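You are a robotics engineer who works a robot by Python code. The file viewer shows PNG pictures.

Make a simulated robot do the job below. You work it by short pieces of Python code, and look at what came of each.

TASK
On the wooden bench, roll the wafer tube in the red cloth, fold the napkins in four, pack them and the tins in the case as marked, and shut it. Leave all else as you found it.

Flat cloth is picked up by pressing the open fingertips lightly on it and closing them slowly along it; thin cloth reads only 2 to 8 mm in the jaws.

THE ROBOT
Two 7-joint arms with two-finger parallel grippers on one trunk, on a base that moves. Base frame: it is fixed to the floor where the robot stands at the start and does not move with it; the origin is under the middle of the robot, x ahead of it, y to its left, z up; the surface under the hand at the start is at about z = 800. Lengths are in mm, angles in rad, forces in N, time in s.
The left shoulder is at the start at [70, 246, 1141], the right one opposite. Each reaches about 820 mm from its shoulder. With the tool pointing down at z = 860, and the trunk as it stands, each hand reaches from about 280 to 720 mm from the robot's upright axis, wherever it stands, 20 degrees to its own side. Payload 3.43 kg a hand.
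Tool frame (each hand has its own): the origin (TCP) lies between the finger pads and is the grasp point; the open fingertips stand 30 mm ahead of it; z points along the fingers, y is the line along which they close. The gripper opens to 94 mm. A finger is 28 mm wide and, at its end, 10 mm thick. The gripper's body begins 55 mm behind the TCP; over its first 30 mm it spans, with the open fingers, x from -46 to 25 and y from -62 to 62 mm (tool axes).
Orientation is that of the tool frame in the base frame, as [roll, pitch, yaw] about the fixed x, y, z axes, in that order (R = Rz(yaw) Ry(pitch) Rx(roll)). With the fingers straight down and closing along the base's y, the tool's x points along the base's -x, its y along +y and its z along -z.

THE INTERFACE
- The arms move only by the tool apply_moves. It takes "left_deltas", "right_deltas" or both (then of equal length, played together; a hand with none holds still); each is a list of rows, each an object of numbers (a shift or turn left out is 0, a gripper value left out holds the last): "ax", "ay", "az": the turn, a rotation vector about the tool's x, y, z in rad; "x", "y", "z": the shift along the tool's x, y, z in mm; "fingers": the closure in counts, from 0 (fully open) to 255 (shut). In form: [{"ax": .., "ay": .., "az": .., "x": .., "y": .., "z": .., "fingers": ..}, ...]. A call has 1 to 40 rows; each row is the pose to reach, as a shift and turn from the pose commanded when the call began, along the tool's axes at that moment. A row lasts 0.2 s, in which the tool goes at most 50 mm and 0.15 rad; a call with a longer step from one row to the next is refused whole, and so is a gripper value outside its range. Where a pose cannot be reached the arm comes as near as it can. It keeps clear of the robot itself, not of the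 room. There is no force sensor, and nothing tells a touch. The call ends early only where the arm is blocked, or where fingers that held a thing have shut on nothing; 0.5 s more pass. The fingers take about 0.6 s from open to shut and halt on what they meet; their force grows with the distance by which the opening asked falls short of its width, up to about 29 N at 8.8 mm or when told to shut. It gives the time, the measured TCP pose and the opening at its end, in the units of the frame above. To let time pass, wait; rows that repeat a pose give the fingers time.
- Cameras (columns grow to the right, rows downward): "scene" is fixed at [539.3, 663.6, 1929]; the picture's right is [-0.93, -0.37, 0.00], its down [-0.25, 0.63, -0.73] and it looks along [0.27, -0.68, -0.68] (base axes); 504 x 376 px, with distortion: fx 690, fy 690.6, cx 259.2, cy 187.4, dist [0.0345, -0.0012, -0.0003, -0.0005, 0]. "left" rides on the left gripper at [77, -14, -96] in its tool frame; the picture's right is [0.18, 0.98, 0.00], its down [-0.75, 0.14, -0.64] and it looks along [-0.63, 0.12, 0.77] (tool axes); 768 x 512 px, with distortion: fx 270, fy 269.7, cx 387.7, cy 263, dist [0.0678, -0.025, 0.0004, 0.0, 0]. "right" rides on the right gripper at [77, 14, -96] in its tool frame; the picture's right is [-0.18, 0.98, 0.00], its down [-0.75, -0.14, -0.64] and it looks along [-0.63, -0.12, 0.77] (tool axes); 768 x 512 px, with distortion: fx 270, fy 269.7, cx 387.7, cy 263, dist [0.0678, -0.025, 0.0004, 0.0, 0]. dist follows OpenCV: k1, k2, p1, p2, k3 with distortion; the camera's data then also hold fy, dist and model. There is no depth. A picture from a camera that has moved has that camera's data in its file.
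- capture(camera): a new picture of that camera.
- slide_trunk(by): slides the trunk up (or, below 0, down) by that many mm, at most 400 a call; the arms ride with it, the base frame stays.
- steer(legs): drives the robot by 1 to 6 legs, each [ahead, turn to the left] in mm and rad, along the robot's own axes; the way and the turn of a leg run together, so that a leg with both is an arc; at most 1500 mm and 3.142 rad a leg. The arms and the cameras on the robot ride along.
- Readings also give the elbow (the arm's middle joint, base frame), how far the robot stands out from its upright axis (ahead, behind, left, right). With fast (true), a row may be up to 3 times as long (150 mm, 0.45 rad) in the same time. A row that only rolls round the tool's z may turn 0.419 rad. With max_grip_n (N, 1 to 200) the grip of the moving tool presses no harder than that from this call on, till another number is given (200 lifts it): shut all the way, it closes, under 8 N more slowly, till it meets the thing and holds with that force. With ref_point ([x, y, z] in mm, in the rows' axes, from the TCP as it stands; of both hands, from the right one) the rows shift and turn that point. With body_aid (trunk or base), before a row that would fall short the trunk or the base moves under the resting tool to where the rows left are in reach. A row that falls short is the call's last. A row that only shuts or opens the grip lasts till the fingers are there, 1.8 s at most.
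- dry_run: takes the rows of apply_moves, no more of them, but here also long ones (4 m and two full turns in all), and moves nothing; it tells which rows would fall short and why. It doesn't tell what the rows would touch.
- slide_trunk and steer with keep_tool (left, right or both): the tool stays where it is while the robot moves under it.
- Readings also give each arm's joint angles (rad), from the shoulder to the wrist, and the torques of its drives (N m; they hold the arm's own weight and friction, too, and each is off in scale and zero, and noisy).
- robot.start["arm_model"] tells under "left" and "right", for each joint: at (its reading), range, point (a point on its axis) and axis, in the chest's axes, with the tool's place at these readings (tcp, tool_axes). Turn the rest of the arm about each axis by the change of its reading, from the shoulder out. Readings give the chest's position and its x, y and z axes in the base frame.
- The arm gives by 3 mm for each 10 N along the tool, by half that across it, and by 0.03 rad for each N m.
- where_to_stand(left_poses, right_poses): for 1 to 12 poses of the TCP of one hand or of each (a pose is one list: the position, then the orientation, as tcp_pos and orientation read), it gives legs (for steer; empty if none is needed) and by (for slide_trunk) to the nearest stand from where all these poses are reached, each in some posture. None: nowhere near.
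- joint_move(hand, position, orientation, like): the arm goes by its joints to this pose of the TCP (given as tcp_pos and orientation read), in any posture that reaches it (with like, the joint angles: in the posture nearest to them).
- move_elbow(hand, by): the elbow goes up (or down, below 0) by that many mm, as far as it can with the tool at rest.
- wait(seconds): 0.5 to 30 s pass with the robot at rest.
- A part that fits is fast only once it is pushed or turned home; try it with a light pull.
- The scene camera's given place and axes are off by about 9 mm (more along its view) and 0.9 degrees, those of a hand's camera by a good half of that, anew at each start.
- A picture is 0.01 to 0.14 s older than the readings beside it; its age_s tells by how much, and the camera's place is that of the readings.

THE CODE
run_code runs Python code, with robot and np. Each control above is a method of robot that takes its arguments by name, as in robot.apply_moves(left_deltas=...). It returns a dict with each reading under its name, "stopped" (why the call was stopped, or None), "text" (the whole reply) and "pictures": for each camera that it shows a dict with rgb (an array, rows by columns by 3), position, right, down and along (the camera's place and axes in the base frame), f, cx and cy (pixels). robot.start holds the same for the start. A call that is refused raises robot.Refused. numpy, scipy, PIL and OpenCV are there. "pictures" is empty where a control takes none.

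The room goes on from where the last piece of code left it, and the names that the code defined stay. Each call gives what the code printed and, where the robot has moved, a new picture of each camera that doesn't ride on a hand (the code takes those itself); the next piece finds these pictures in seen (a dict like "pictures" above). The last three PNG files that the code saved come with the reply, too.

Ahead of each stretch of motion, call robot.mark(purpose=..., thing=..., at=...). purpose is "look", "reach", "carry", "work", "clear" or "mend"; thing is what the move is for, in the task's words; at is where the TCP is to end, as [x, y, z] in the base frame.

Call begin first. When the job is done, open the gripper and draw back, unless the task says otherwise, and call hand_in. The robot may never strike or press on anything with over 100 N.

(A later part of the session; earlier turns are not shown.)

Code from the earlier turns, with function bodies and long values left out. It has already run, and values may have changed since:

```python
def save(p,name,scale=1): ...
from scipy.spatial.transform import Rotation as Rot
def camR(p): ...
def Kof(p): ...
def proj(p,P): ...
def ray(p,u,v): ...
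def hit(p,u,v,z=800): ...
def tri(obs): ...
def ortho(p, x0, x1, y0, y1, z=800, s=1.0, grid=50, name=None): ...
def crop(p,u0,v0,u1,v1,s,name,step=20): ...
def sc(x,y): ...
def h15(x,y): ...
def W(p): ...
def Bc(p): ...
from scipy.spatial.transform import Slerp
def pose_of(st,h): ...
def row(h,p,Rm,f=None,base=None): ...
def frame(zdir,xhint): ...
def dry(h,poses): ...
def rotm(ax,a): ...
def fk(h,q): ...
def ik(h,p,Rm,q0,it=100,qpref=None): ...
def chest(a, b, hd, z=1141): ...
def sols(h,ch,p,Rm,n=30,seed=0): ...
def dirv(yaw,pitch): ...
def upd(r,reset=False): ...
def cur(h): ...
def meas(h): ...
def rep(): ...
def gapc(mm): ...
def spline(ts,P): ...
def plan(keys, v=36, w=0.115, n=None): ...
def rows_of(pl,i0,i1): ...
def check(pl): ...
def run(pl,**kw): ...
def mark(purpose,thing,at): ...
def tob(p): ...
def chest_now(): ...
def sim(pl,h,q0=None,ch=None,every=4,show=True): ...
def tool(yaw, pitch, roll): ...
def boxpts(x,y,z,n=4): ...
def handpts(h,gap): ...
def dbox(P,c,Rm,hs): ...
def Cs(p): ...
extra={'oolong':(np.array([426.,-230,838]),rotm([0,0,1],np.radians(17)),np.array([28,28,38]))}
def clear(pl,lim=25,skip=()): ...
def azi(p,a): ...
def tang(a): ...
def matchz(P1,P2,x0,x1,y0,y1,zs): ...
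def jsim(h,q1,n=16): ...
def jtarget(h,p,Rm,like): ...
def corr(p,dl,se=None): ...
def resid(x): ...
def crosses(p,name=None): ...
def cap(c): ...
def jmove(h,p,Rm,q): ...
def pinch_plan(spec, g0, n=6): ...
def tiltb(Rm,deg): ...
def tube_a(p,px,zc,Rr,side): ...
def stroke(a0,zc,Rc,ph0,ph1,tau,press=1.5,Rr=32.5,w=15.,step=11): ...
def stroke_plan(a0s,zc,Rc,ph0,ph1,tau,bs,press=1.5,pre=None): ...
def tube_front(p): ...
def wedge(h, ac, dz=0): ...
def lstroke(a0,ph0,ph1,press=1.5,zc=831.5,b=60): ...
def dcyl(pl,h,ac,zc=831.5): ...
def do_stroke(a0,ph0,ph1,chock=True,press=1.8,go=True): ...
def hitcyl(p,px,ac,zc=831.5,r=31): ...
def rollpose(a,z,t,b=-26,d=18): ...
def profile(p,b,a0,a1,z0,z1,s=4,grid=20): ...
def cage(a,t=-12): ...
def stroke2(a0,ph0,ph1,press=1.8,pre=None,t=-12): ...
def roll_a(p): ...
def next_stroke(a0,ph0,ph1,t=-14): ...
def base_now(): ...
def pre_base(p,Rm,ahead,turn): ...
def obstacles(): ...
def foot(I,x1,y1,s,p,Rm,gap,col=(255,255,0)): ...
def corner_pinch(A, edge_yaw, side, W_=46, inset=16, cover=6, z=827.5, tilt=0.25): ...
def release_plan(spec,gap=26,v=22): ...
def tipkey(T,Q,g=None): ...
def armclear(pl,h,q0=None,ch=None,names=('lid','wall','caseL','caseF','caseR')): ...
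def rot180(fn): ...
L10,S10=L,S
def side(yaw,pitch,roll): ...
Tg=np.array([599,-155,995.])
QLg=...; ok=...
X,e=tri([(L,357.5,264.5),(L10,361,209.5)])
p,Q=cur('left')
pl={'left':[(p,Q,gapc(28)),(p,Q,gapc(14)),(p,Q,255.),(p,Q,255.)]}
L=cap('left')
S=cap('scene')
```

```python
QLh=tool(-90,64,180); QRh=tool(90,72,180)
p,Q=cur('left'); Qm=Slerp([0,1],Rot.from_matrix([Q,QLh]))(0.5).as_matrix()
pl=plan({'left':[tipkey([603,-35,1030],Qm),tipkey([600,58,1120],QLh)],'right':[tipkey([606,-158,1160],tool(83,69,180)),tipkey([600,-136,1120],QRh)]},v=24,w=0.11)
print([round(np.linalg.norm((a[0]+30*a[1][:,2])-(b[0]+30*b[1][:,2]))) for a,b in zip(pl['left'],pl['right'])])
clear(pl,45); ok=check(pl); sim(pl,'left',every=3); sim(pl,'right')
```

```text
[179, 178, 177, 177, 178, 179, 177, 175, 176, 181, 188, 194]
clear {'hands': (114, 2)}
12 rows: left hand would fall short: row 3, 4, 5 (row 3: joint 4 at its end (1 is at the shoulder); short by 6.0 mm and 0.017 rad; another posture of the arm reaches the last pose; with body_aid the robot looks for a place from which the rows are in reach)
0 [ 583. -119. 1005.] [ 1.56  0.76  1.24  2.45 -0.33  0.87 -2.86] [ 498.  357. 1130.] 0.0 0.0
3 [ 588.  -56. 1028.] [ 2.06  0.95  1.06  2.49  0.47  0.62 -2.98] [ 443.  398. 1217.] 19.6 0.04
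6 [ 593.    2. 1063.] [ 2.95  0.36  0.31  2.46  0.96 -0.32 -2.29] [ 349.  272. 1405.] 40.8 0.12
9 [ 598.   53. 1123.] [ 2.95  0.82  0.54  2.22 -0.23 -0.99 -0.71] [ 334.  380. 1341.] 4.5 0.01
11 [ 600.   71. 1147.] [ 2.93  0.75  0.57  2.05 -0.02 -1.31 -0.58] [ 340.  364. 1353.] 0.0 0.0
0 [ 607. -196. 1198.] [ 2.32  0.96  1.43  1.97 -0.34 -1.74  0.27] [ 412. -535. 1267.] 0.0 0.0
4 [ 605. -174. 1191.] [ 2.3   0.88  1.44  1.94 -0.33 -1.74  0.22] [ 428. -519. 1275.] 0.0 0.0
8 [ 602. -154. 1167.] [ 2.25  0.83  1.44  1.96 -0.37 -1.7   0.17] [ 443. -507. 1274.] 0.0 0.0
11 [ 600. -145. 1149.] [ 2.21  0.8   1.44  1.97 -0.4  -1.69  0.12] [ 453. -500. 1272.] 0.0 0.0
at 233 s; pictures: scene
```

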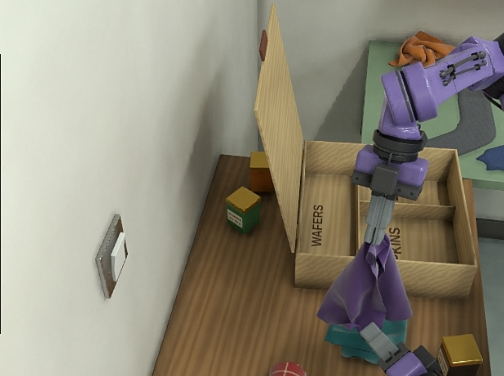

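```python
QLh=tool(-90,62,180); QRh=tool(90,72,180)
pl=plan({'left':[tipkey([612,-75,1008],side(-82,20,128)),tipkey([612,5,1055],side(-92,42,158)),tipkey([608,58,1120],QLh)],
         'right':[tipkey([612,-172,1166],tool(80,68,180)),tipkey([611,-150,1148],tool(86,70,180)),tipkey([608,-136,1120],QRh)]},v=24,w=0.125)
print([round(np.linalg.norm((a[0]+30*a[1][:,2])-(b[0]+30*b[1][:,2]))) for a,b in zip(pl['left'],pl['right'])])
clear(pl,45); ok=check(pl); sim(pl,'left',every=2)
if ok:
    mark('work','purple napkin',pl['left'][-1][0]); run(pl); rep()
    L=cap('left'); R=cap('right'); S=cap('scene'); save(L,'L.png',1.5); save(R,'R.png',1.5); crop(S,280,190,504,376,5,'c3.png',10)
```

```text
[180, 181, 184, 185, 186, 185, 183, 182, 181, 180, 181, 184, 189, 194]
clear {'hands': (126, 0)}
14 rows: every row is in reach
0 [ 587. -116. 1003.] [ 1.55  0.82  1.24  2.41 -0.36  0.62 -2.77] [ 486.  372. 1126.] 0.0 0.0
2 [ 604.  -68. 1012.] [ 1.85  0.98  1.05  2.33  0.02  0.01 -2.65] [ 447.  405. 1177.] 0.0 0.0
4 [ 610.  -30. 1026.] [ 2.25  0.95  0.73  2.26  0.16 -0.35 -2.36] [ 426.  402. 1241.] 0.0 0.0
6 [ 612.    1. 1049.] [ 2.59  0.83  0.5   2.22  0.23 -0.58 -2.01] [ 399.  383. 1302.] 0.0 0.0
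8 [ 613.   27. 1075.] [ 2.77  0.7   0.4   2.14  0.32 -0.86 -1.68] [ 378.  356. 1344.] 0.0 0.0
10 [ 611.   50. 1108.] [ 2.95  0.59  0.32  2.12  0.35 -0.99 -1.4 ] [ 344.  333. 1376.] 1.1 0.0
12 [ 609.   68. 1139.] [ 2.95  0.71  0.46  2.06  0.09 -1.19 -0.86] [ 339.  357. 1360.] 3.7 0.01
13 [ 608.   72. 1146.] [ 2.95  0.71  0.5   2.03  0.05 -1.27 -0.69] [ 338.  355. 1362.] 1.0 0.0
left p [ 607.8   71.5 1146.5] cmd [ 608.    72.1 1146.5] z [ 0.   -0.47 -0.88] x [ 0.    0.88 -0.47] gap 1.8 q [ 2.96  0.7   0.49  2.04  0.06 -1.26 -0.7 ] elb [ 336.  353. 1364.]
right p [ 609.1 -143.9 1148.4] cmd [ 608.  -145.3 1148.5] z [-0.    0.32 -0.95] x [ 0.   -0.95 -0.32] gap 1.8 q [ 2.21  0.78  1.43  1.94 -0.4  -1.68  0.1 ] elb [ 456. -496. 1273.]
t 236.2 base [196. -68.] 0.1 chest [ 200.  -69. 1142.] stopped None
at 236 s; pictures: scene, L.png, R.png, c3.png
```

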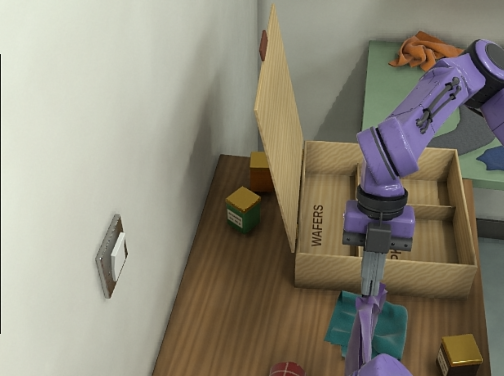

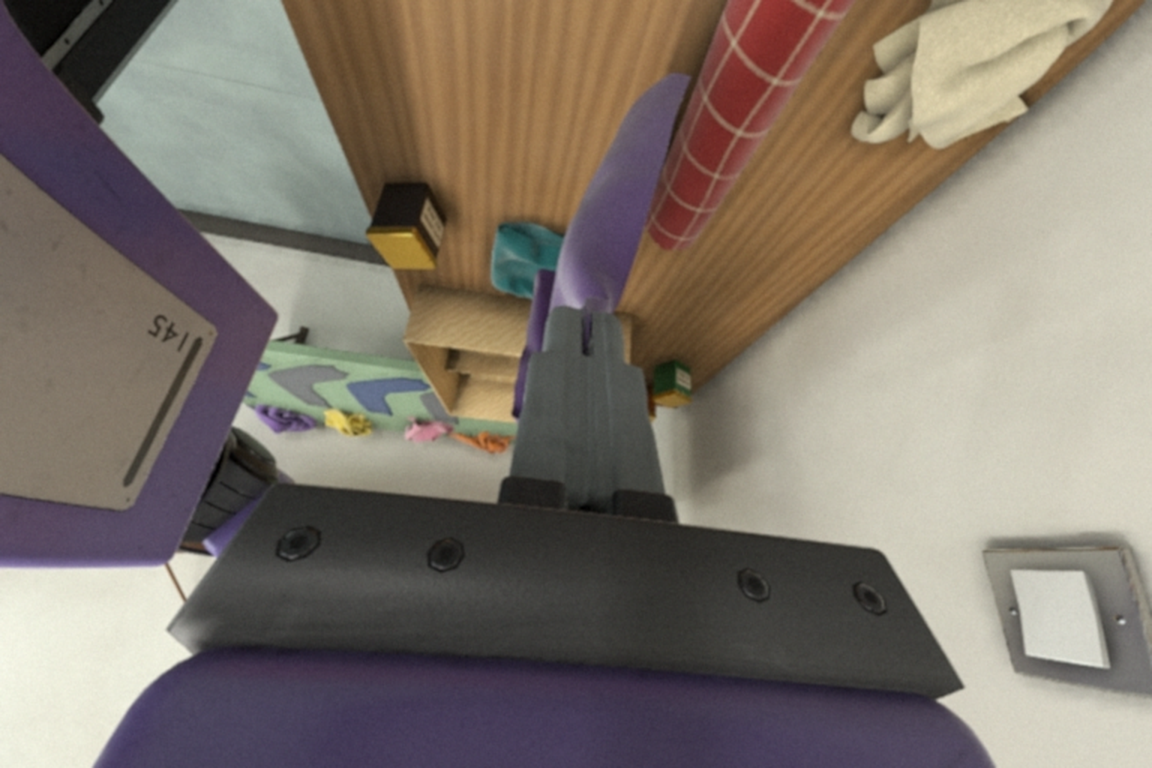

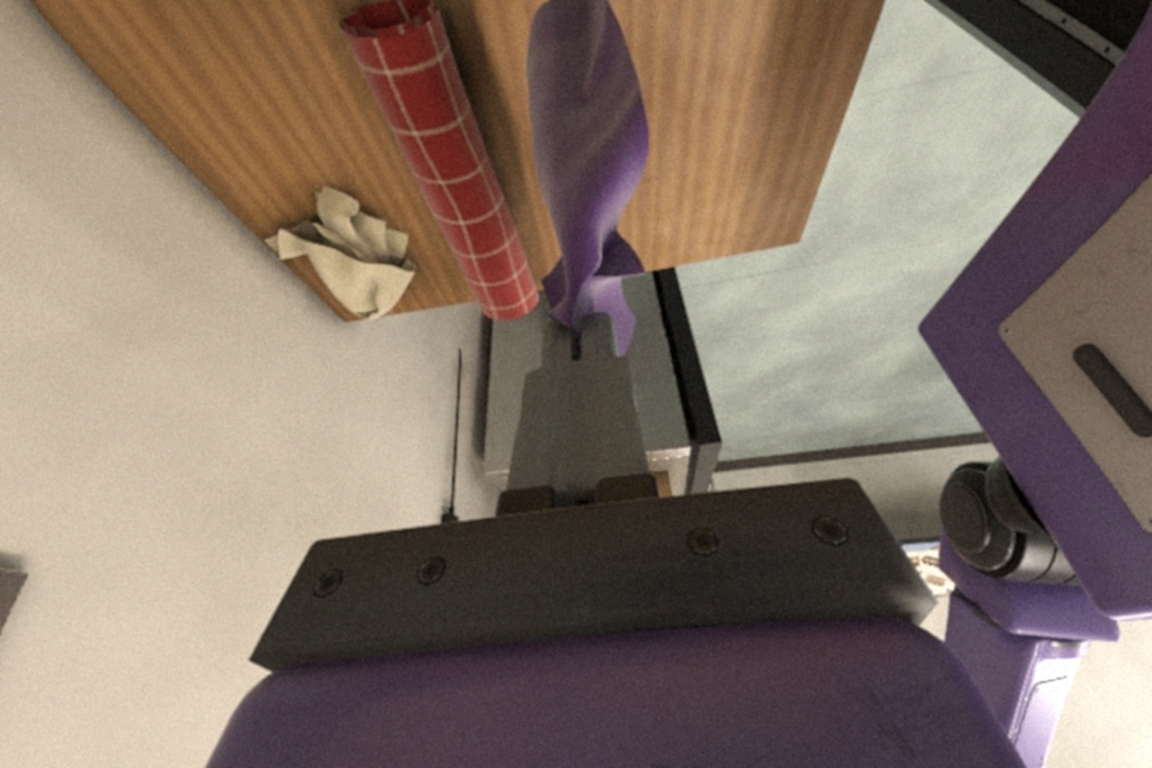

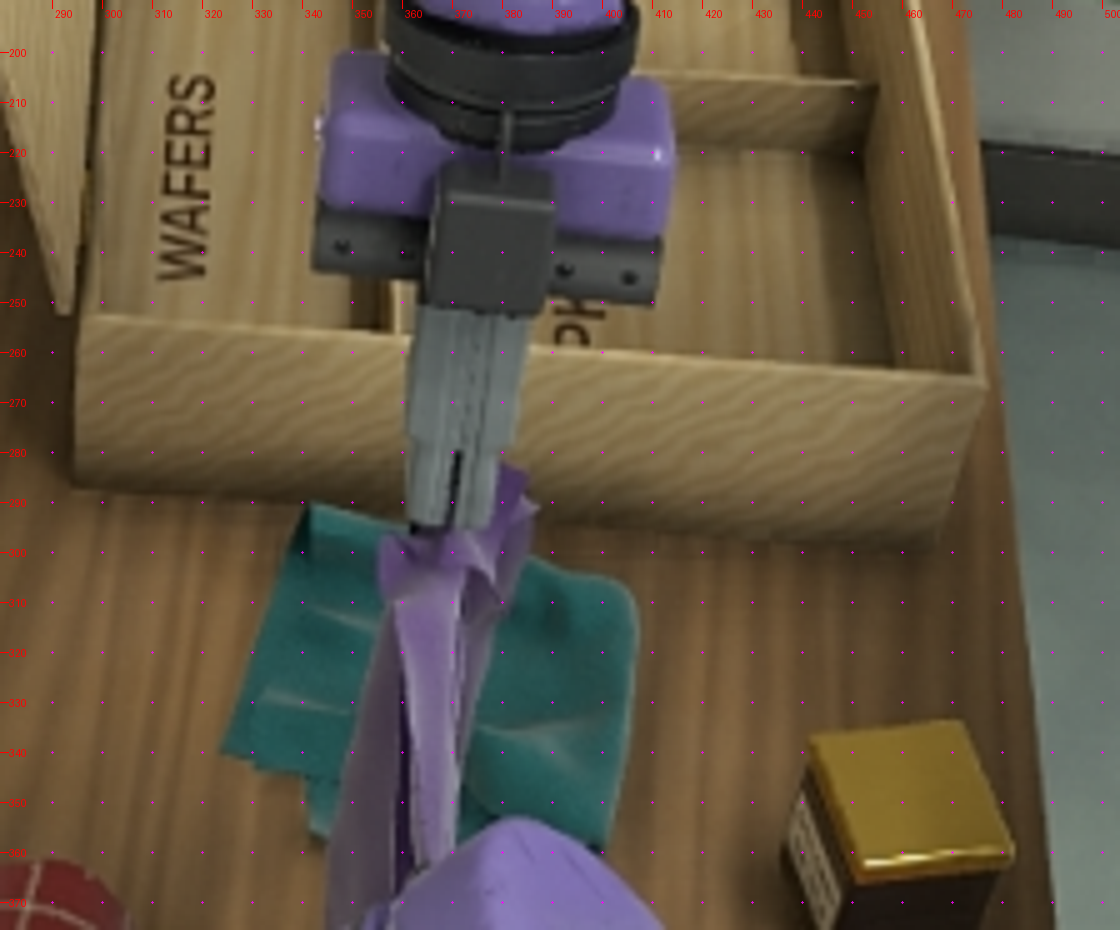

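```python
L11,R11,S11=L,R,S
crop(R,320,0,480,260,4,'c1.png',10); crop(L,320,30,480,290,4,'c2.png',10)
for uv in [(362,187),(430,180),(368,210)]:
    print(uv,tri([(L,459,50),(R,*uv)]))
for uv in [(459,50),(446,49),(358,181),(343,277)]:
    P=np.array([hit(L,*uv,z) for z in (860,880,900,950,1000,1050,1090)]); print(uv,P.round().tolist(),proj(R,P).round().tolist())
```

```text
(362, 187) (array([663.3 ,  27.44, 904.06]), [1.0, 1.0])
(430, 180) (array([610.08,  31.77, 927.71]), [48.9, 48.9])
(368, 210) (array([657.45,  44.3 , 935.47]), [0.6, 0.6])
(459, 50) [[675.0, 3.0, 860.0], [670.0, 14.0, 880.0], [665.0, 25.0, 900.0], [653.0, 52.0, 950.0], [641.0, 79.0, 1000.0], [629.0, 107.0, 1050.0], [620.0, 128.0, 1090.0]] [[349.0, 156.0], [354.0, 170.0], [360.0, 184.0], [373.0, 220.0], [386.0, 257.0], [399.0, 294.0], [410.0, 325.0]]
(446, 49) [[661.0, 2.0, 860.0], [657.0, 13.0, 880.0], [653.0, 24.0, 900.0], [643.0, 51.0, 950.0], [633.0, 78.0, 1000.0], [623.0, 106.0, 1050.0], [615.0, 128.0, 1090.0]] [[358.0, 153.0], [363.0, 168.0], [367.0, 182.0], [379.0, 219.0], [391.0, 255.0], [403.0, 293.0], [413.0, 324.0]]
(358, 181) [[579.0, -241.0, 860.0], [580.0, -215.0, 880.0], [581.0, -190.0, 900.0], [583.0, -126.0, 950.0], [586.0, -62.0, 1000.0], [588.0, 1.0, 1050.0], [590.0, 52.0, 1090.0]] [[380.0, -159.0], [386.0, -104.0], [393.0, -47.0], [405.0, 78.0], [415.0, 174.0], [423.0, 250.0], [429.0, 301.0]]
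(343, 277) [[556.0, -828.0, 860.0], [558.0, -768.0, 880.0], [560.0, -707.0, 900.0], [566.0, -555.0, 950.0], [572.0, -404.0, 1000.0], [578.0, -252.0, 1050.0], [583.0, -130.0, 1090.0]] [[-10000.0, -10000.0], [-10000.0, -10000.0], [-10000.0, -10000.0], [-10000.0, -10000.0], [-10000.0, -10000.0], [406.0, -185.0], [428.0, 186.0]]
at 236 s; pictures: c1.png, c2.png
```

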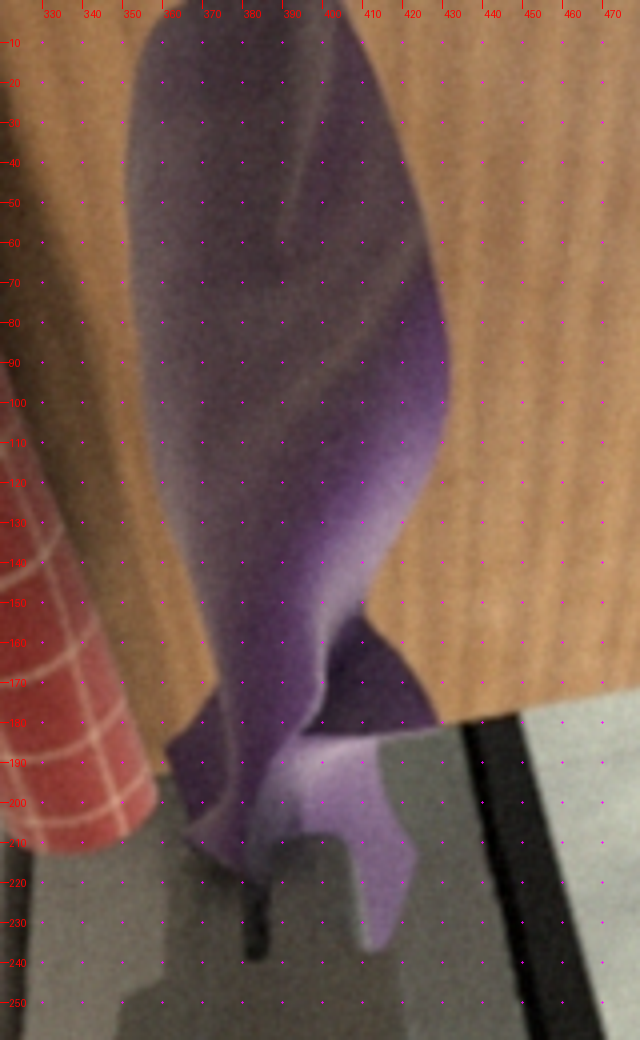

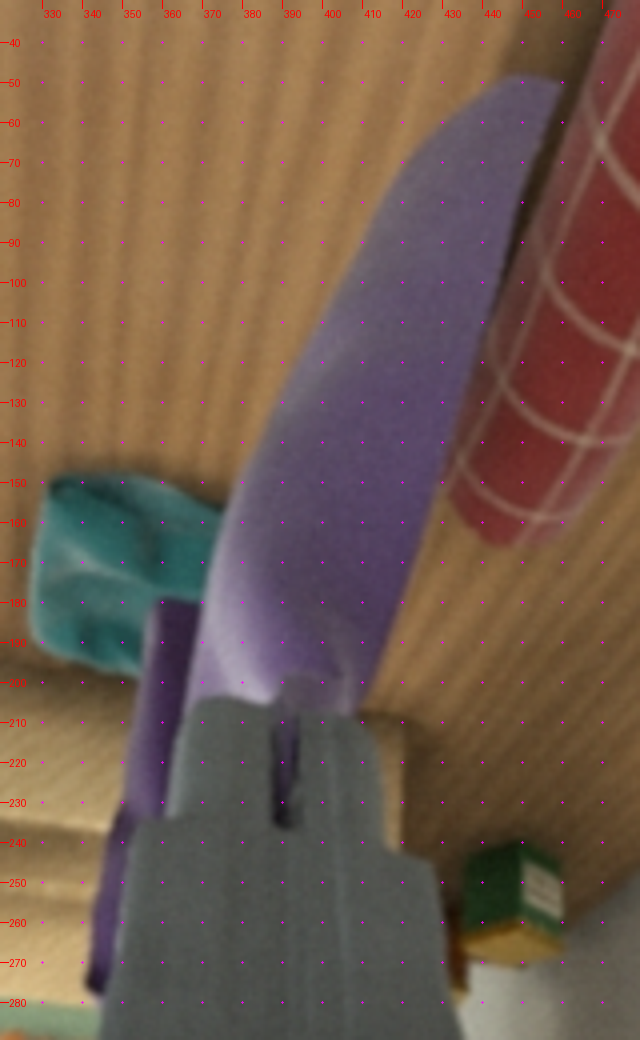

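```python
def QL(t,lean=18): return tiltb(tool(-90,90-lean,180),t)
def QR(t,lean=10): return tiltb(tool(90,90-lean,180),t)
pl=plan({'left':[tipkey([632,80,1078],QL(24,20))],'right':[tipkey([632,-127,1078],QR(24,12))]},v=14,w=0.09)
clear(pl,45); ok=check(pl); sim(pl,'left',every=2); sim(pl,'right')
if ok:
    mark('work','purple napkin',pl['left'][-1][0]); run(pl); rep()
    L=cap('left'); R=cap('right'); S=cap('scene'); save(L,'L.png',1.5); save(R,'R.png',1.5); crop(S,280,190,504,376,5,'c3.png',10); print(last['text'])
```

```text
clear {'hands': (166, 4)}
5 rows: every row is in reach
0 [ 613.   75. 1140.] [ 2.89  0.65  0.5   1.97  0.13 -1.35 -0.68] [ 352.  343. 1367.] 0.0 0.0
2 [ 631.   84. 1119.] [ 2.74  0.57  0.51  1.82  0.23 -1.53 -0.64] [ 391.  322. 1363.] 0.0 0.0
4 [ 643.   90. 1104.] [ 2.6   0.48  0.51  1.67  0.36 -1.73 -0.56] [ 426.  300. 1355.] 0.0 0.0
0 [ 613. -143. 1142.] [ 2.19  0.74  1.4   1.88 -0.33 -1.74  0.1 ] [ 464. -487. 1274.] 0.0 0.0
4 [ 644. -133. 1105.] [ 2.08  0.52  1.29  1.54 -0.02 -1.99  0.11] [ 507. -433. 1263.] 0.0 0.0
left p [ 643.1   87.7 1104.6] cmd [ 643.5   90.3 1103.8] z [-0.38 -0.35 -0.85] x [-0.15  0.93 -0.32] gap 1.8 q [ 2.56  0.55  0.59  1.67  0.3  -1.74 -0.49] elb [ 430.  315. 1343.]
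right p [ 643.8 -128.9 1104.7] cmd [ 643.9 -133.2 1104.8] z [-0.4   0.22 -0.89] x [-0.09 -0.98 -0.2 ] gap 1.8 q [ 2.06  0.52  1.31  1.55 -0.04 -1.98  0.11] elb [ 509. -433. 1260.]
t 239.4 base [196. -68.] 0.1 chest [ 200.  -68. 1142.] stopped None
t: 239.4
left_tcp_pos: [606.9, 230.1, 1104.6]
left_orientation: [-2.697, 0.328, 1.955]
left_finger_gap: 1.8
left_joint angles: [2.56, 0.546, 0.586, 1.67, 0.298, -1.738, -0.494]
left_joint torques: [12.13, -0.92, 2.45, -6.13, -1.36, -1.54, 0.0]
left_elbow: [348.0, 404.0, 1343.0]
right_tcp_pos: [656.3, 19.2, 1104.7]
right_orientation: [2.716, 0.206, -1.431]
right_finger_gap: 1.8
right_joint angles: [2.058, 0.52, 1.311, 1.546, -0.035, -1.976, 0.108]
right_joint torques: [16.47, 2.94, 4.54, -4.29, -0.79, -1.48, 0.0]
right_elbow: [593.0, -307.0, 1260.0]
left joints allow a turn about the tool's z of: [3.84, -4.014]
right joints allow a turn about the tool's z of: [3.84, -4.014]
trunk travel left (down, up): [-722.0, 118.0]
robot x, y, heading: [206.4, -21.9, 0.229]
stands out: [580.0, 270.0, 460.0, 440.0]
chest position: [209.9, -21.4, 1142.3]
chest axes: [[0.9737, 0.2277, 0.0002], [-0.2277, 0.9737, -0.0001], [-0.0002, 0.0, 1.0]]
at 240 s; pictures: scene, L.png, R.png, c3.png
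```

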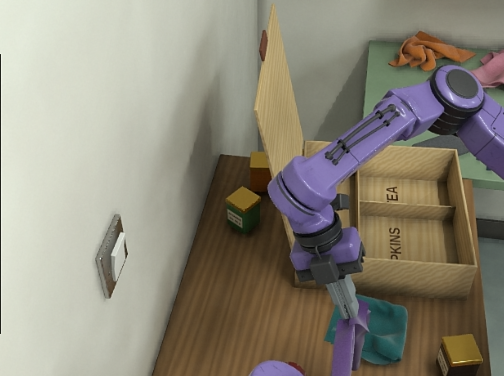

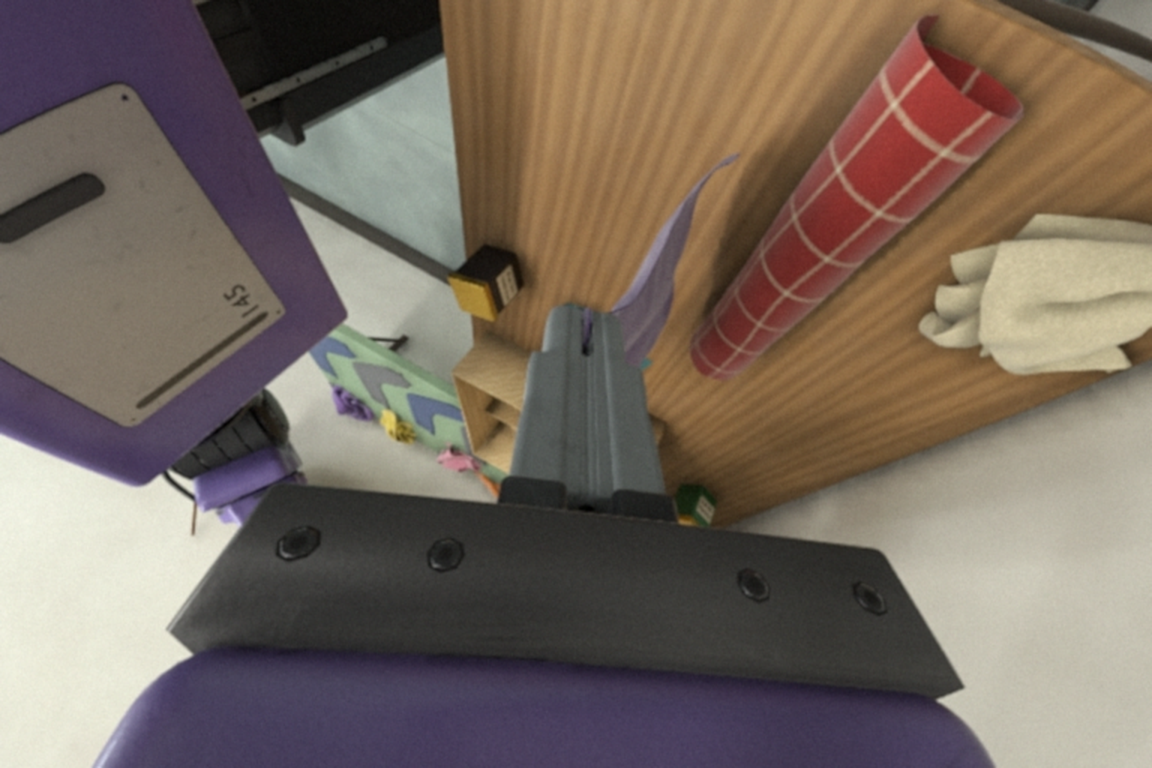

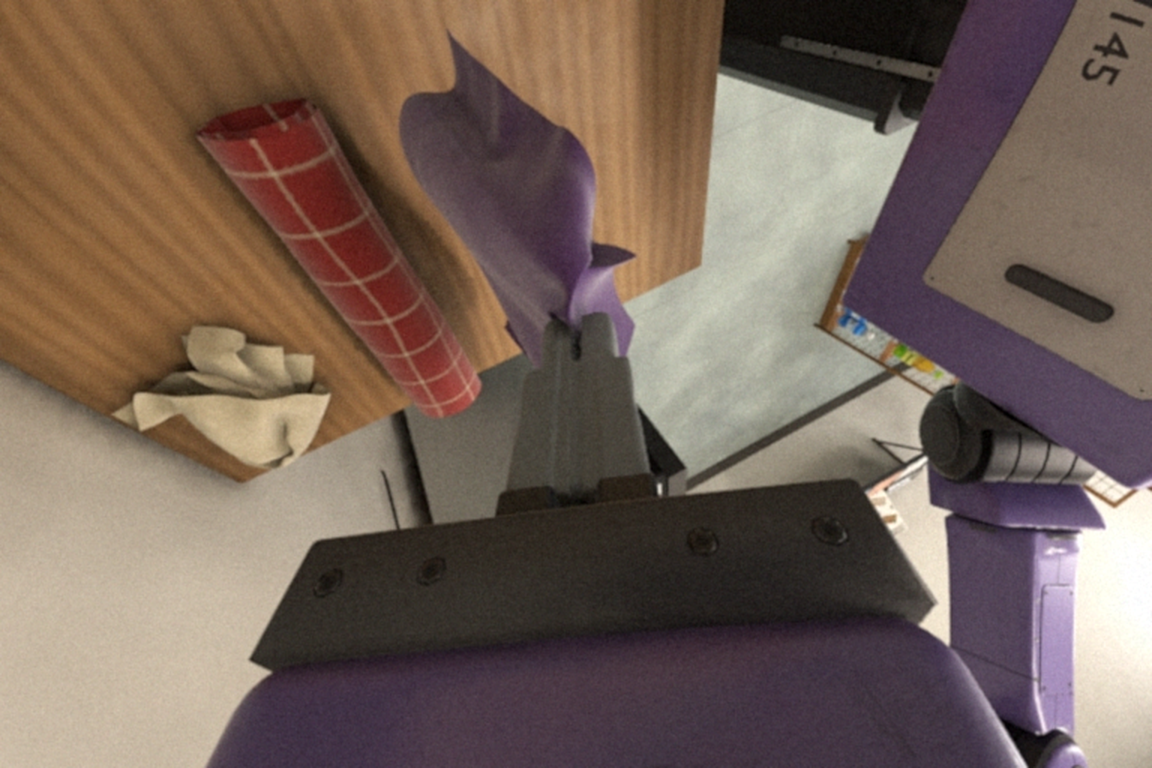

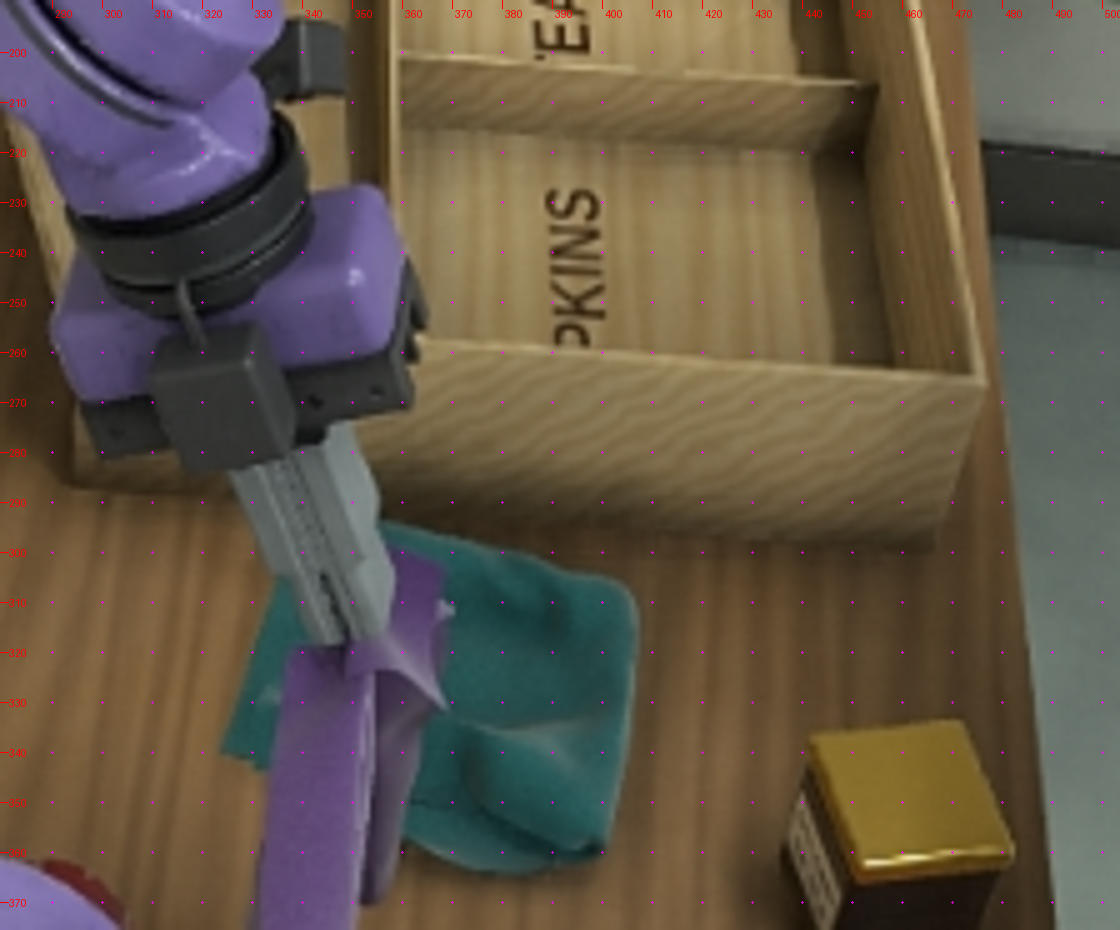

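```python
L12,R12=L,R
print(tri([(L,492.5,103),(R,337,216)]))
for uv in [(299,21),(268,75)]:
    P=np.array([hit(R,*uv,z) for z in (830,850,870,900,950,1000,1050)]); print(uv,P.round().tolist(),proj(L,P).round().tolist())
def both(keys,bl,br,ll=18,lr=10):
    return {'left':[tipkey([a,bl,z],QL(t,ll)) for a,z,t in keys],'right':[tipkey([a,br,z],QR(t,lr)) for a,z,t in keys]}
pl=plan(both([(632,1050,25),(598,1022,27),(548,987,33),(500,950,40),(462,914,45)],75,-122,14,8),v=[18,20,22,22,18])
clear(pl,45); ok=check(pl); sim(pl,'left',every=3); sim(pl,'right')
```

```text
(array([641.72,  43.48, 849.64]), [2.5, 2.5])
(299, 21) [[595.0, -170.0, 830.0], [599.0, -174.0, 850.0], [602.0, -177.0, 870.0], [608.0, -182.0, 900.0], [618.0, -191.0, 950.0], [627.0, -199.0, 1000.0], [637.0, -208.0, 1050.0]] [[409.0, 206.0], [405.0, 215.0], [402.0, 225.0], [397.0, 240.0], [387.0, 267.0], [377.0, 296.0], [366.0, 328.0]]
(268, 75) [[643.0, -140.0, 830.0], [644.0, -145.0, 850.0], [645.0, -150.0, 870.0], [647.0, -158.0, 900.0], [650.0, -171.0, 950.0], [652.0, -184.0, 1000.0], [655.0, -196.0, 1050.0]] [[438.0, 207.0], [433.0, 217.0], [428.0, 227.0], [421.0, 243.0], [407.0, 271.0], [393.0, 300.0], [377.0, 332.0]]
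clear {'hands': (135, 1)}
14 rows: every row is in reach
0 [ 644.   86. 1092.] [ 2.53  0.5   0.58  1.66  0.28 -1.75 -0.49] [ 438.  303. 1343.] 0.0 0.0
3 [ 626.   82. 1058.] [ 2.51  0.49  0.57  1.74  0.21 -1.67 -0.51] [ 444.  300. 1341.] 0.0 0.0
6 [ 580.   82. 1024.] [ 2.52  0.53  0.53  1.91  0.17 -1.58 -0.52] [ 440.  312. 1336.] 0.0 0.0
9 [533.  82. 985.] [ 2.46  0.55  0.5   2.04  0.14 -1.49 -0.54] [ 448.  319. 1324.] 0.0 0.0
12 [490.  82. 943.] [ 2.37  0.56  0.46  2.13  0.08 -1.38 -0.58] [ 463.  321. 1305.] 0.0 0.0
13 [483.  82. 935.] [ 2.34  0.56  0.46  2.13  0.07 -1.37 -0.59] [ 468.  321. 1299.] 0.0 0.0
0 [ 644. -129. 1092.] [ 2.05  0.49  1.29  1.53 -0.04 -2.    0.12] [ 513. -425. 1259.] 0.0 0.0
4 [ 611. -126. 1048.] [ 2.    0.52  1.27  1.68 -0.13 -1.89  0.12] [ 515. -434. 1244.] 0.0 0.0
8 [ 549. -126.  999.] [ 1.91  0.59  1.23  1.87 -0.17 -1.76  0.13] [ 516. -450. 1218.] 0.0 0.0
12 [ 491. -126.  943.] [ 1.78  0.61  1.18  1.99 -0.25 -1.62  0.1 ] [ 521. -457. 1183.] 0.0 0.0
13 [ 483. -126.  935.] [ 1.75  0.61  1.17  2.   -0.26 -1.61  0.09] [ 522. -456. 1176.] 0.0 0.0
at 242 s; pictures: scene
```

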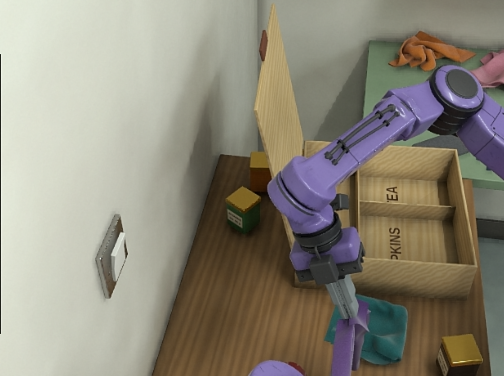

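```python
ks=[(638,1050,24,-8),(610,1024,25,-6),(558,988,29,0),(503,950,33,6),(456,915,36,10)]
pl=plan({'left':[tipkey([a,76+d,z],QL(t,16)) for a,z,t,d in ks],'right':[tipkey([a,-122+d,z],QR(t,9)) for a,z,t,d in ks]},v=[16,18,22,22,18])
clear(pl,45); ok=check(pl); sim(pl,'left',every=5)
if ok:
    mark('work','purple napkin',pl['left'][-1][0]); run(pl); rep()
    L=cap('left'); R=cap('right'); S=cap('scene'); save(L,'L.png',1.5); save(R,'R.png',1.5)
```

```text
clear {'hands': (143, 15)}
16 rows: every row is in reach
0 [ 647.   83. 1091.] [ 2.53  0.5   0.59  1.65  0.27 -1.73 -0.5 ] [ 439.  304. 1342.] 0.0 0.0
5 [ 607.   80. 1038.] [ 2.52  0.53  0.55  1.84  0.16 -1.56 -0.55] [ 439.  312. 1337.] 0.0 0.0
10 [531.  89. 983.] [ 2.53  0.62  0.46  2.11  0.04 -1.38 -0.58] [ 429.  336. 1327.] 0.0 0.0
15 [473.  94. 938.] [ 2.49  0.65  0.39  2.28 -0.09 -1.21 -0.62] [ 434.  346. 1313.] 0.0 0.0
left p [473.1  93.9 938.6] cmd [473.   94.3 938.3] z [-0.56 -0.28 -0.78] x [-0.17  0.96 -0.23] gap 1.8 q [ 2.5   0.65  0.38  2.28 -0.08 -1.2  -0.63] elb [ 433.  346. 1314.]
right p [ 474.  -114.1  939.1] cmd [ 473.4 -116.7  939. ] z [-0.58  0.16 -0.8 ] x [-0.09 -0.99 -0.13] gap 1.8 q [ 1.8   0.62  1.2   2.12 -0.43 -1.47  0.14] elb [ 518. -459. 1188.]
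t 245.3 base [196. -68.] 0.1 chest [ 200.  -68. 1141.] stopped None
at 245 s; pictures: scene, L.png, R.png
```

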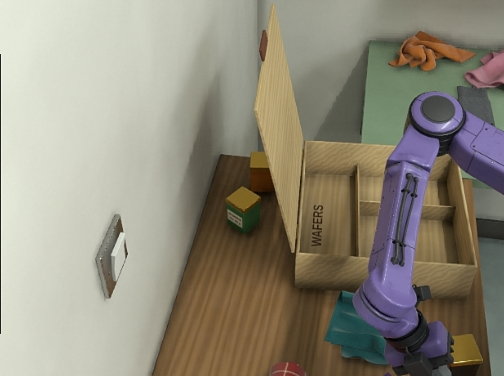

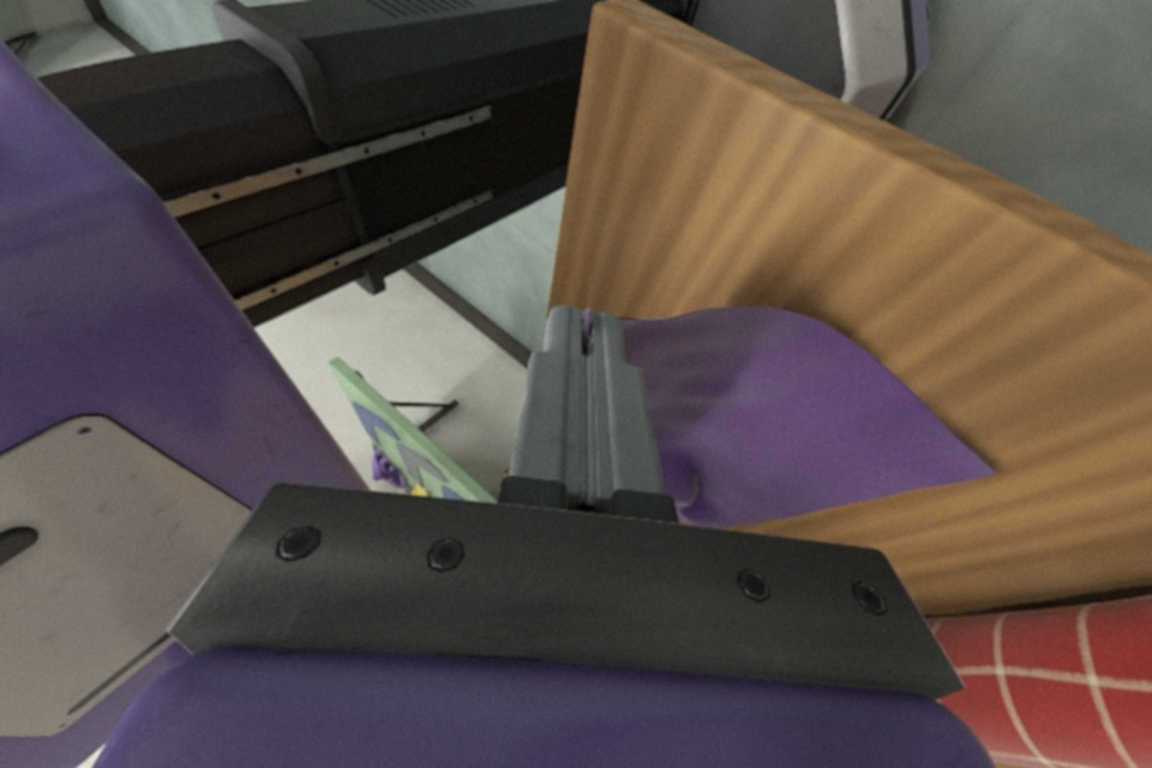

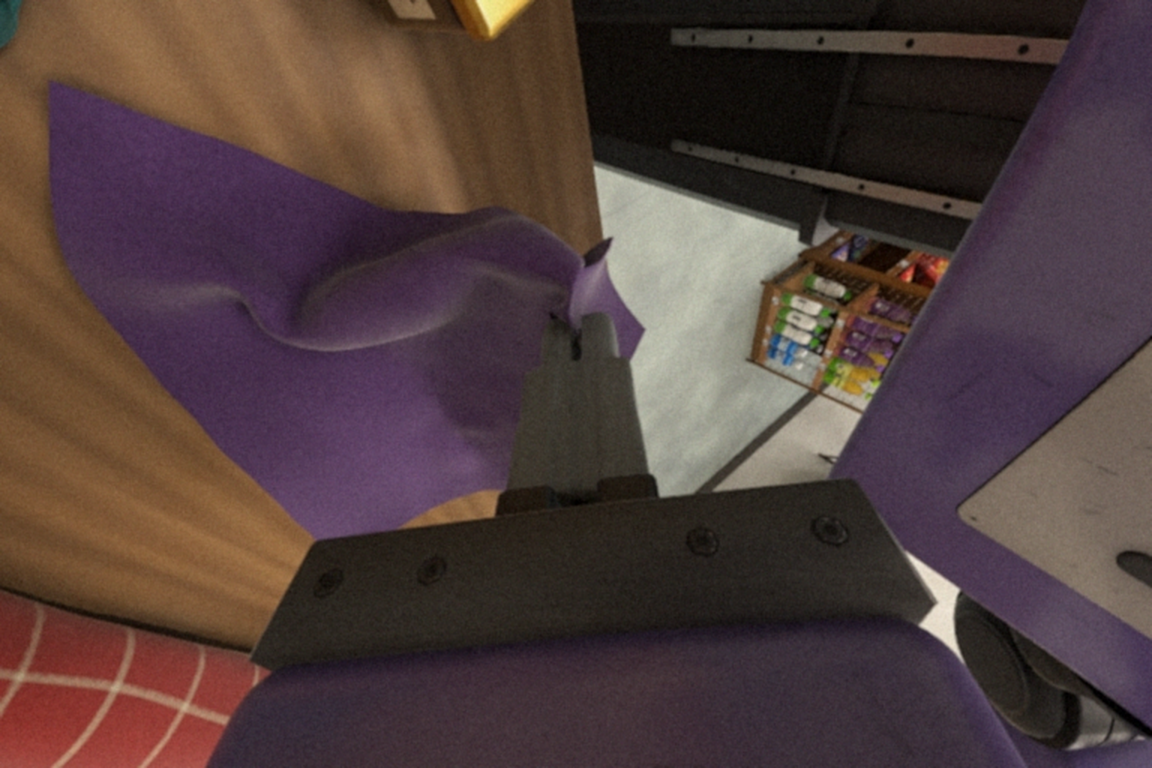

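```python
L13,R13=L,R
print('BL',hit(L,665,315.5,802).round(),'BR',hit(R,33,54,802).round())
ortho(L,400,660,-220,140,802,2.8,20,'o.png'); ortho(R,400,660,-220,140,802,2.8,20,'o2.png')
```

```text
BL [628.  48. 802.] BR [ 546. -205.  802.]
at 245 s; pictures: o.png, o2.png
```

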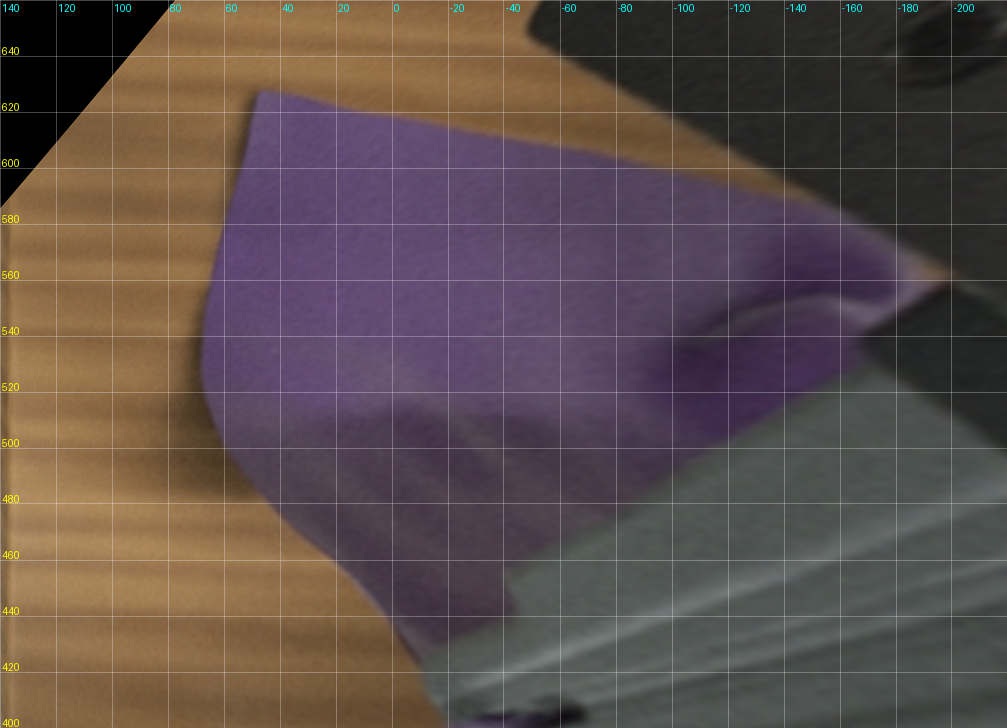

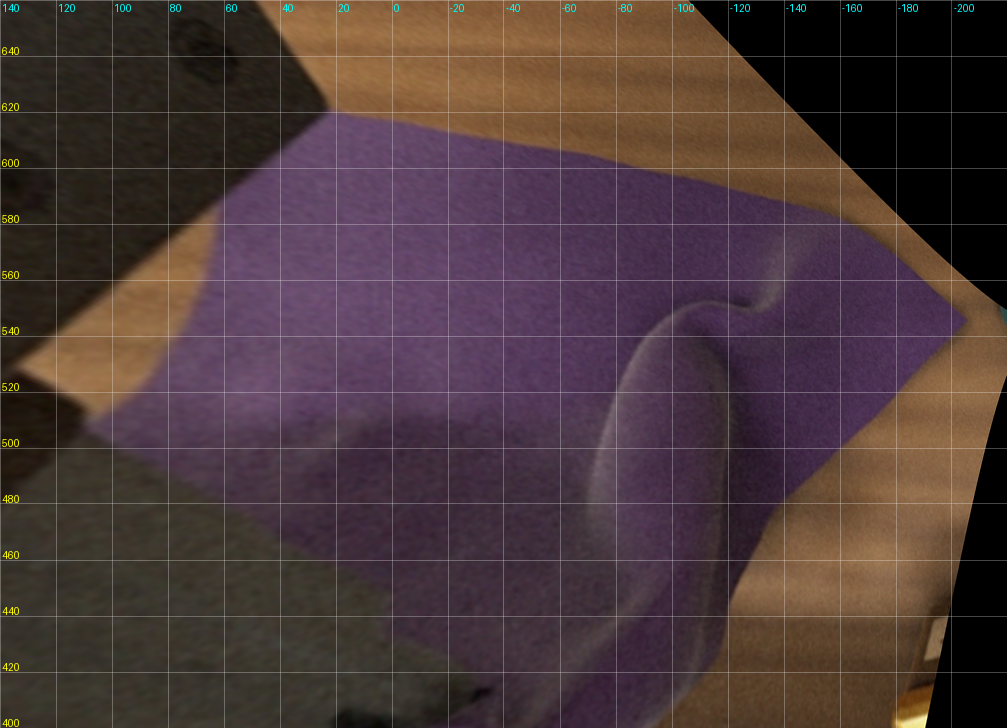

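```python
extra['teal']=(np.array([585,-298,820.]),np.eye(3),np.array([75,78,20]))
def Y(Q,deg): return rotm([0,0,1],np.radians(deg))@Q
kl=[tipkey([500,63,911],Y(QL(30,18),-7)),tipkey([553,46,882],Y(QL(26,20),-12)),tipkey([590,36,838],Y(QL(24,20),-12))]
kr=[tipkey([470,-130,904],Y(QR(28,24),-7)),tipkey([510,-145,876],Y(QR(22,30),-12)),tipkey([541,-155,838],Y(QR(20,30),-12))]
pl=plan({'left':kl,'right':kr},v=[16,18,16],w=0.1)
print([round(np.linalg.norm((a[0]+30*a[1][:,2])-(b[0]+30*b[1][:,2]))) for a,b in zip(pl['left'],pl['right'])])
c=clear(pl,45); ok=check(pl)
if ok and min(v[0] for v in c.values())>12:
    mark('work','purple napkin',pl['left'][-1][0]); run(pl); rep()
    L=cap('left'); R=cap('right'); S=cap('scene'); save(L,'L.png',1.5); save(R,'R.png',1.5)
```

```text
[196, 196, 196, 195, 196, 196, 196, 196, 196, 197, 197, 197]
clear {('left', 'body', 'roll'): (12.4, 11), ('left', 'fing', 'bench'): (29.6, 11), ('right', 'fing', 'bench'): (28.0, 11), ('right', 'fing', 'teal'): (35.5, 11), ('right', 'body', 'teal'): (34.2, 11), ('right', 'cam', 'teal'): (35.7, 11), 'hands': (150, 0)}
12 rows: every row is in reach
left p [603.1  43.8 863.9] cmd [603.3  43.7 863.8] z [-0.44 -0.25 -0.86] x [ 0.05  0.95 -0.31] gap 1.8 q [ 2.06  0.42  0.61  1.77 -0.17 -1.15 -0.86] elb [ 520.  280. 1249.]
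right p [ 546.9 -170.1  862. ] cmd [ 546.6 -171.5  862.4] z [-0.19  0.55 -0.81] x [-0.34 -0.81 -0.47] gap 1.8 q [ 1.61  1.06  1.12  2.2  -1.   -0.95 -0.15] elb [ 437. -552. 1136.]
t 248.3 base [196. -68.] 0.1 chest [ 200.  -68. 1143.] stopped None
at 248 s; pictures: scene, L.png, R.png
```

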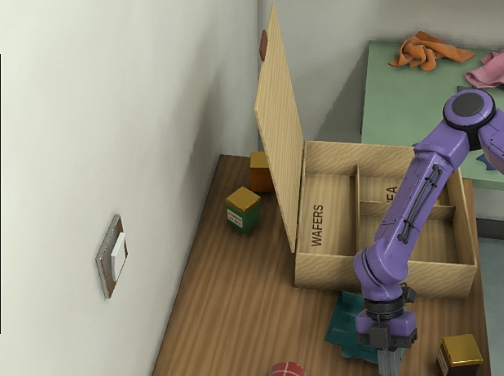

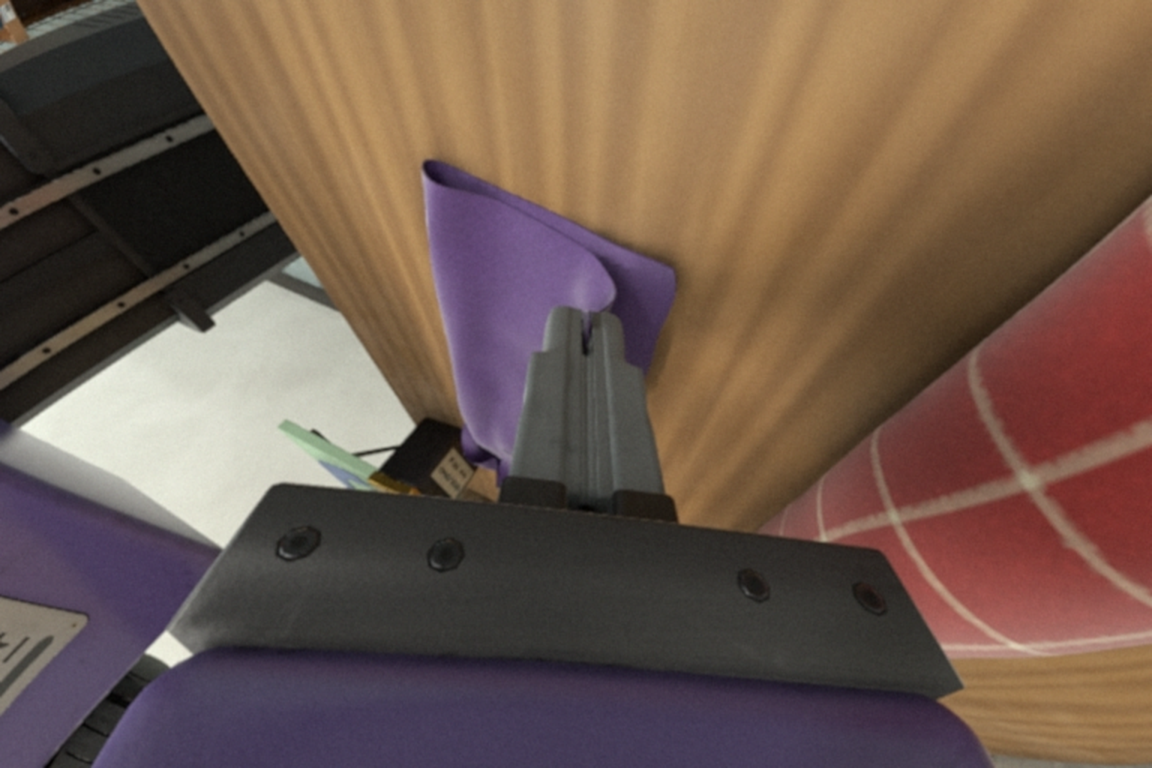

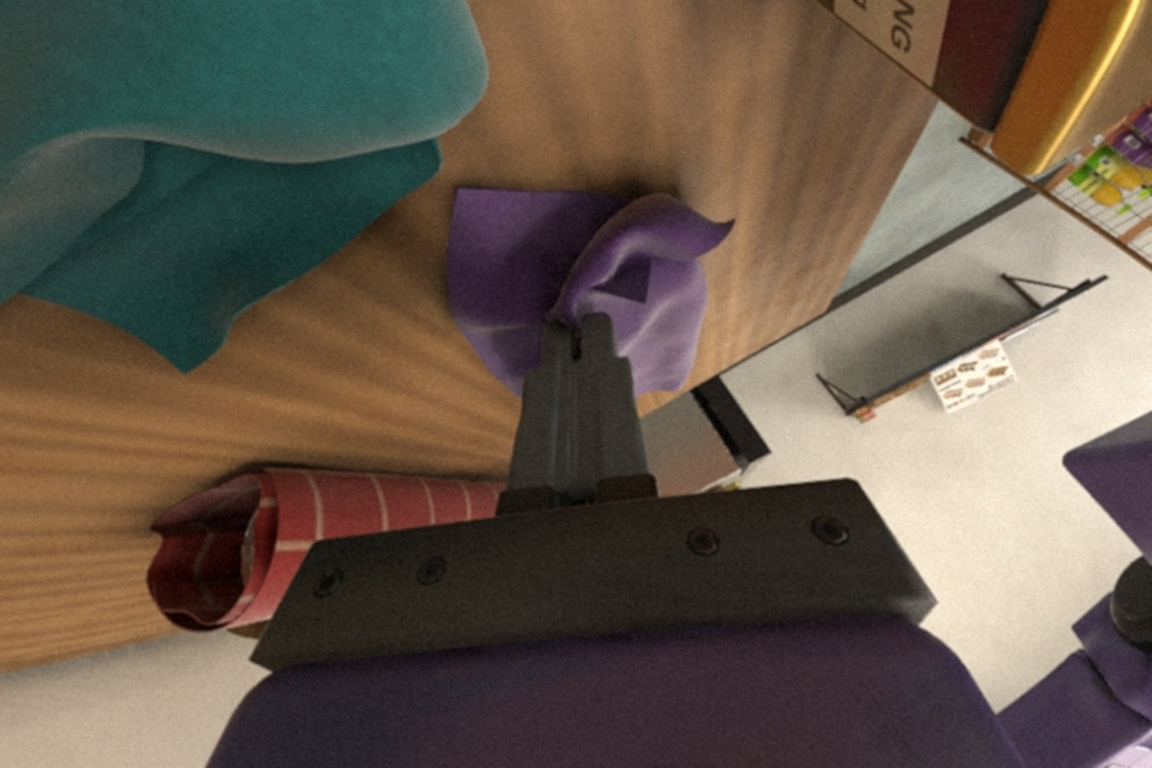

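```python
L14,R14=L,R
print('BL',hit(L,451,179,802).round(),'crease',hit(L,284,107,806).round(),'BR',hit(R,304,125.5,802).round())
crop(R,280,100,520,280,4.5,'c1.png',20); ortho(L,440,660,-220,140,802,2.8,20,'o.png'); ortho(R,440,660,-240,120,802,2.8,20,'o2.png')
```

```text
BL [612.  49. 802.] crease [507.  65. 806.] BR [ 546. -204.  802.]
at 248 s; pictures: c1.png, o.png, o2.png
```

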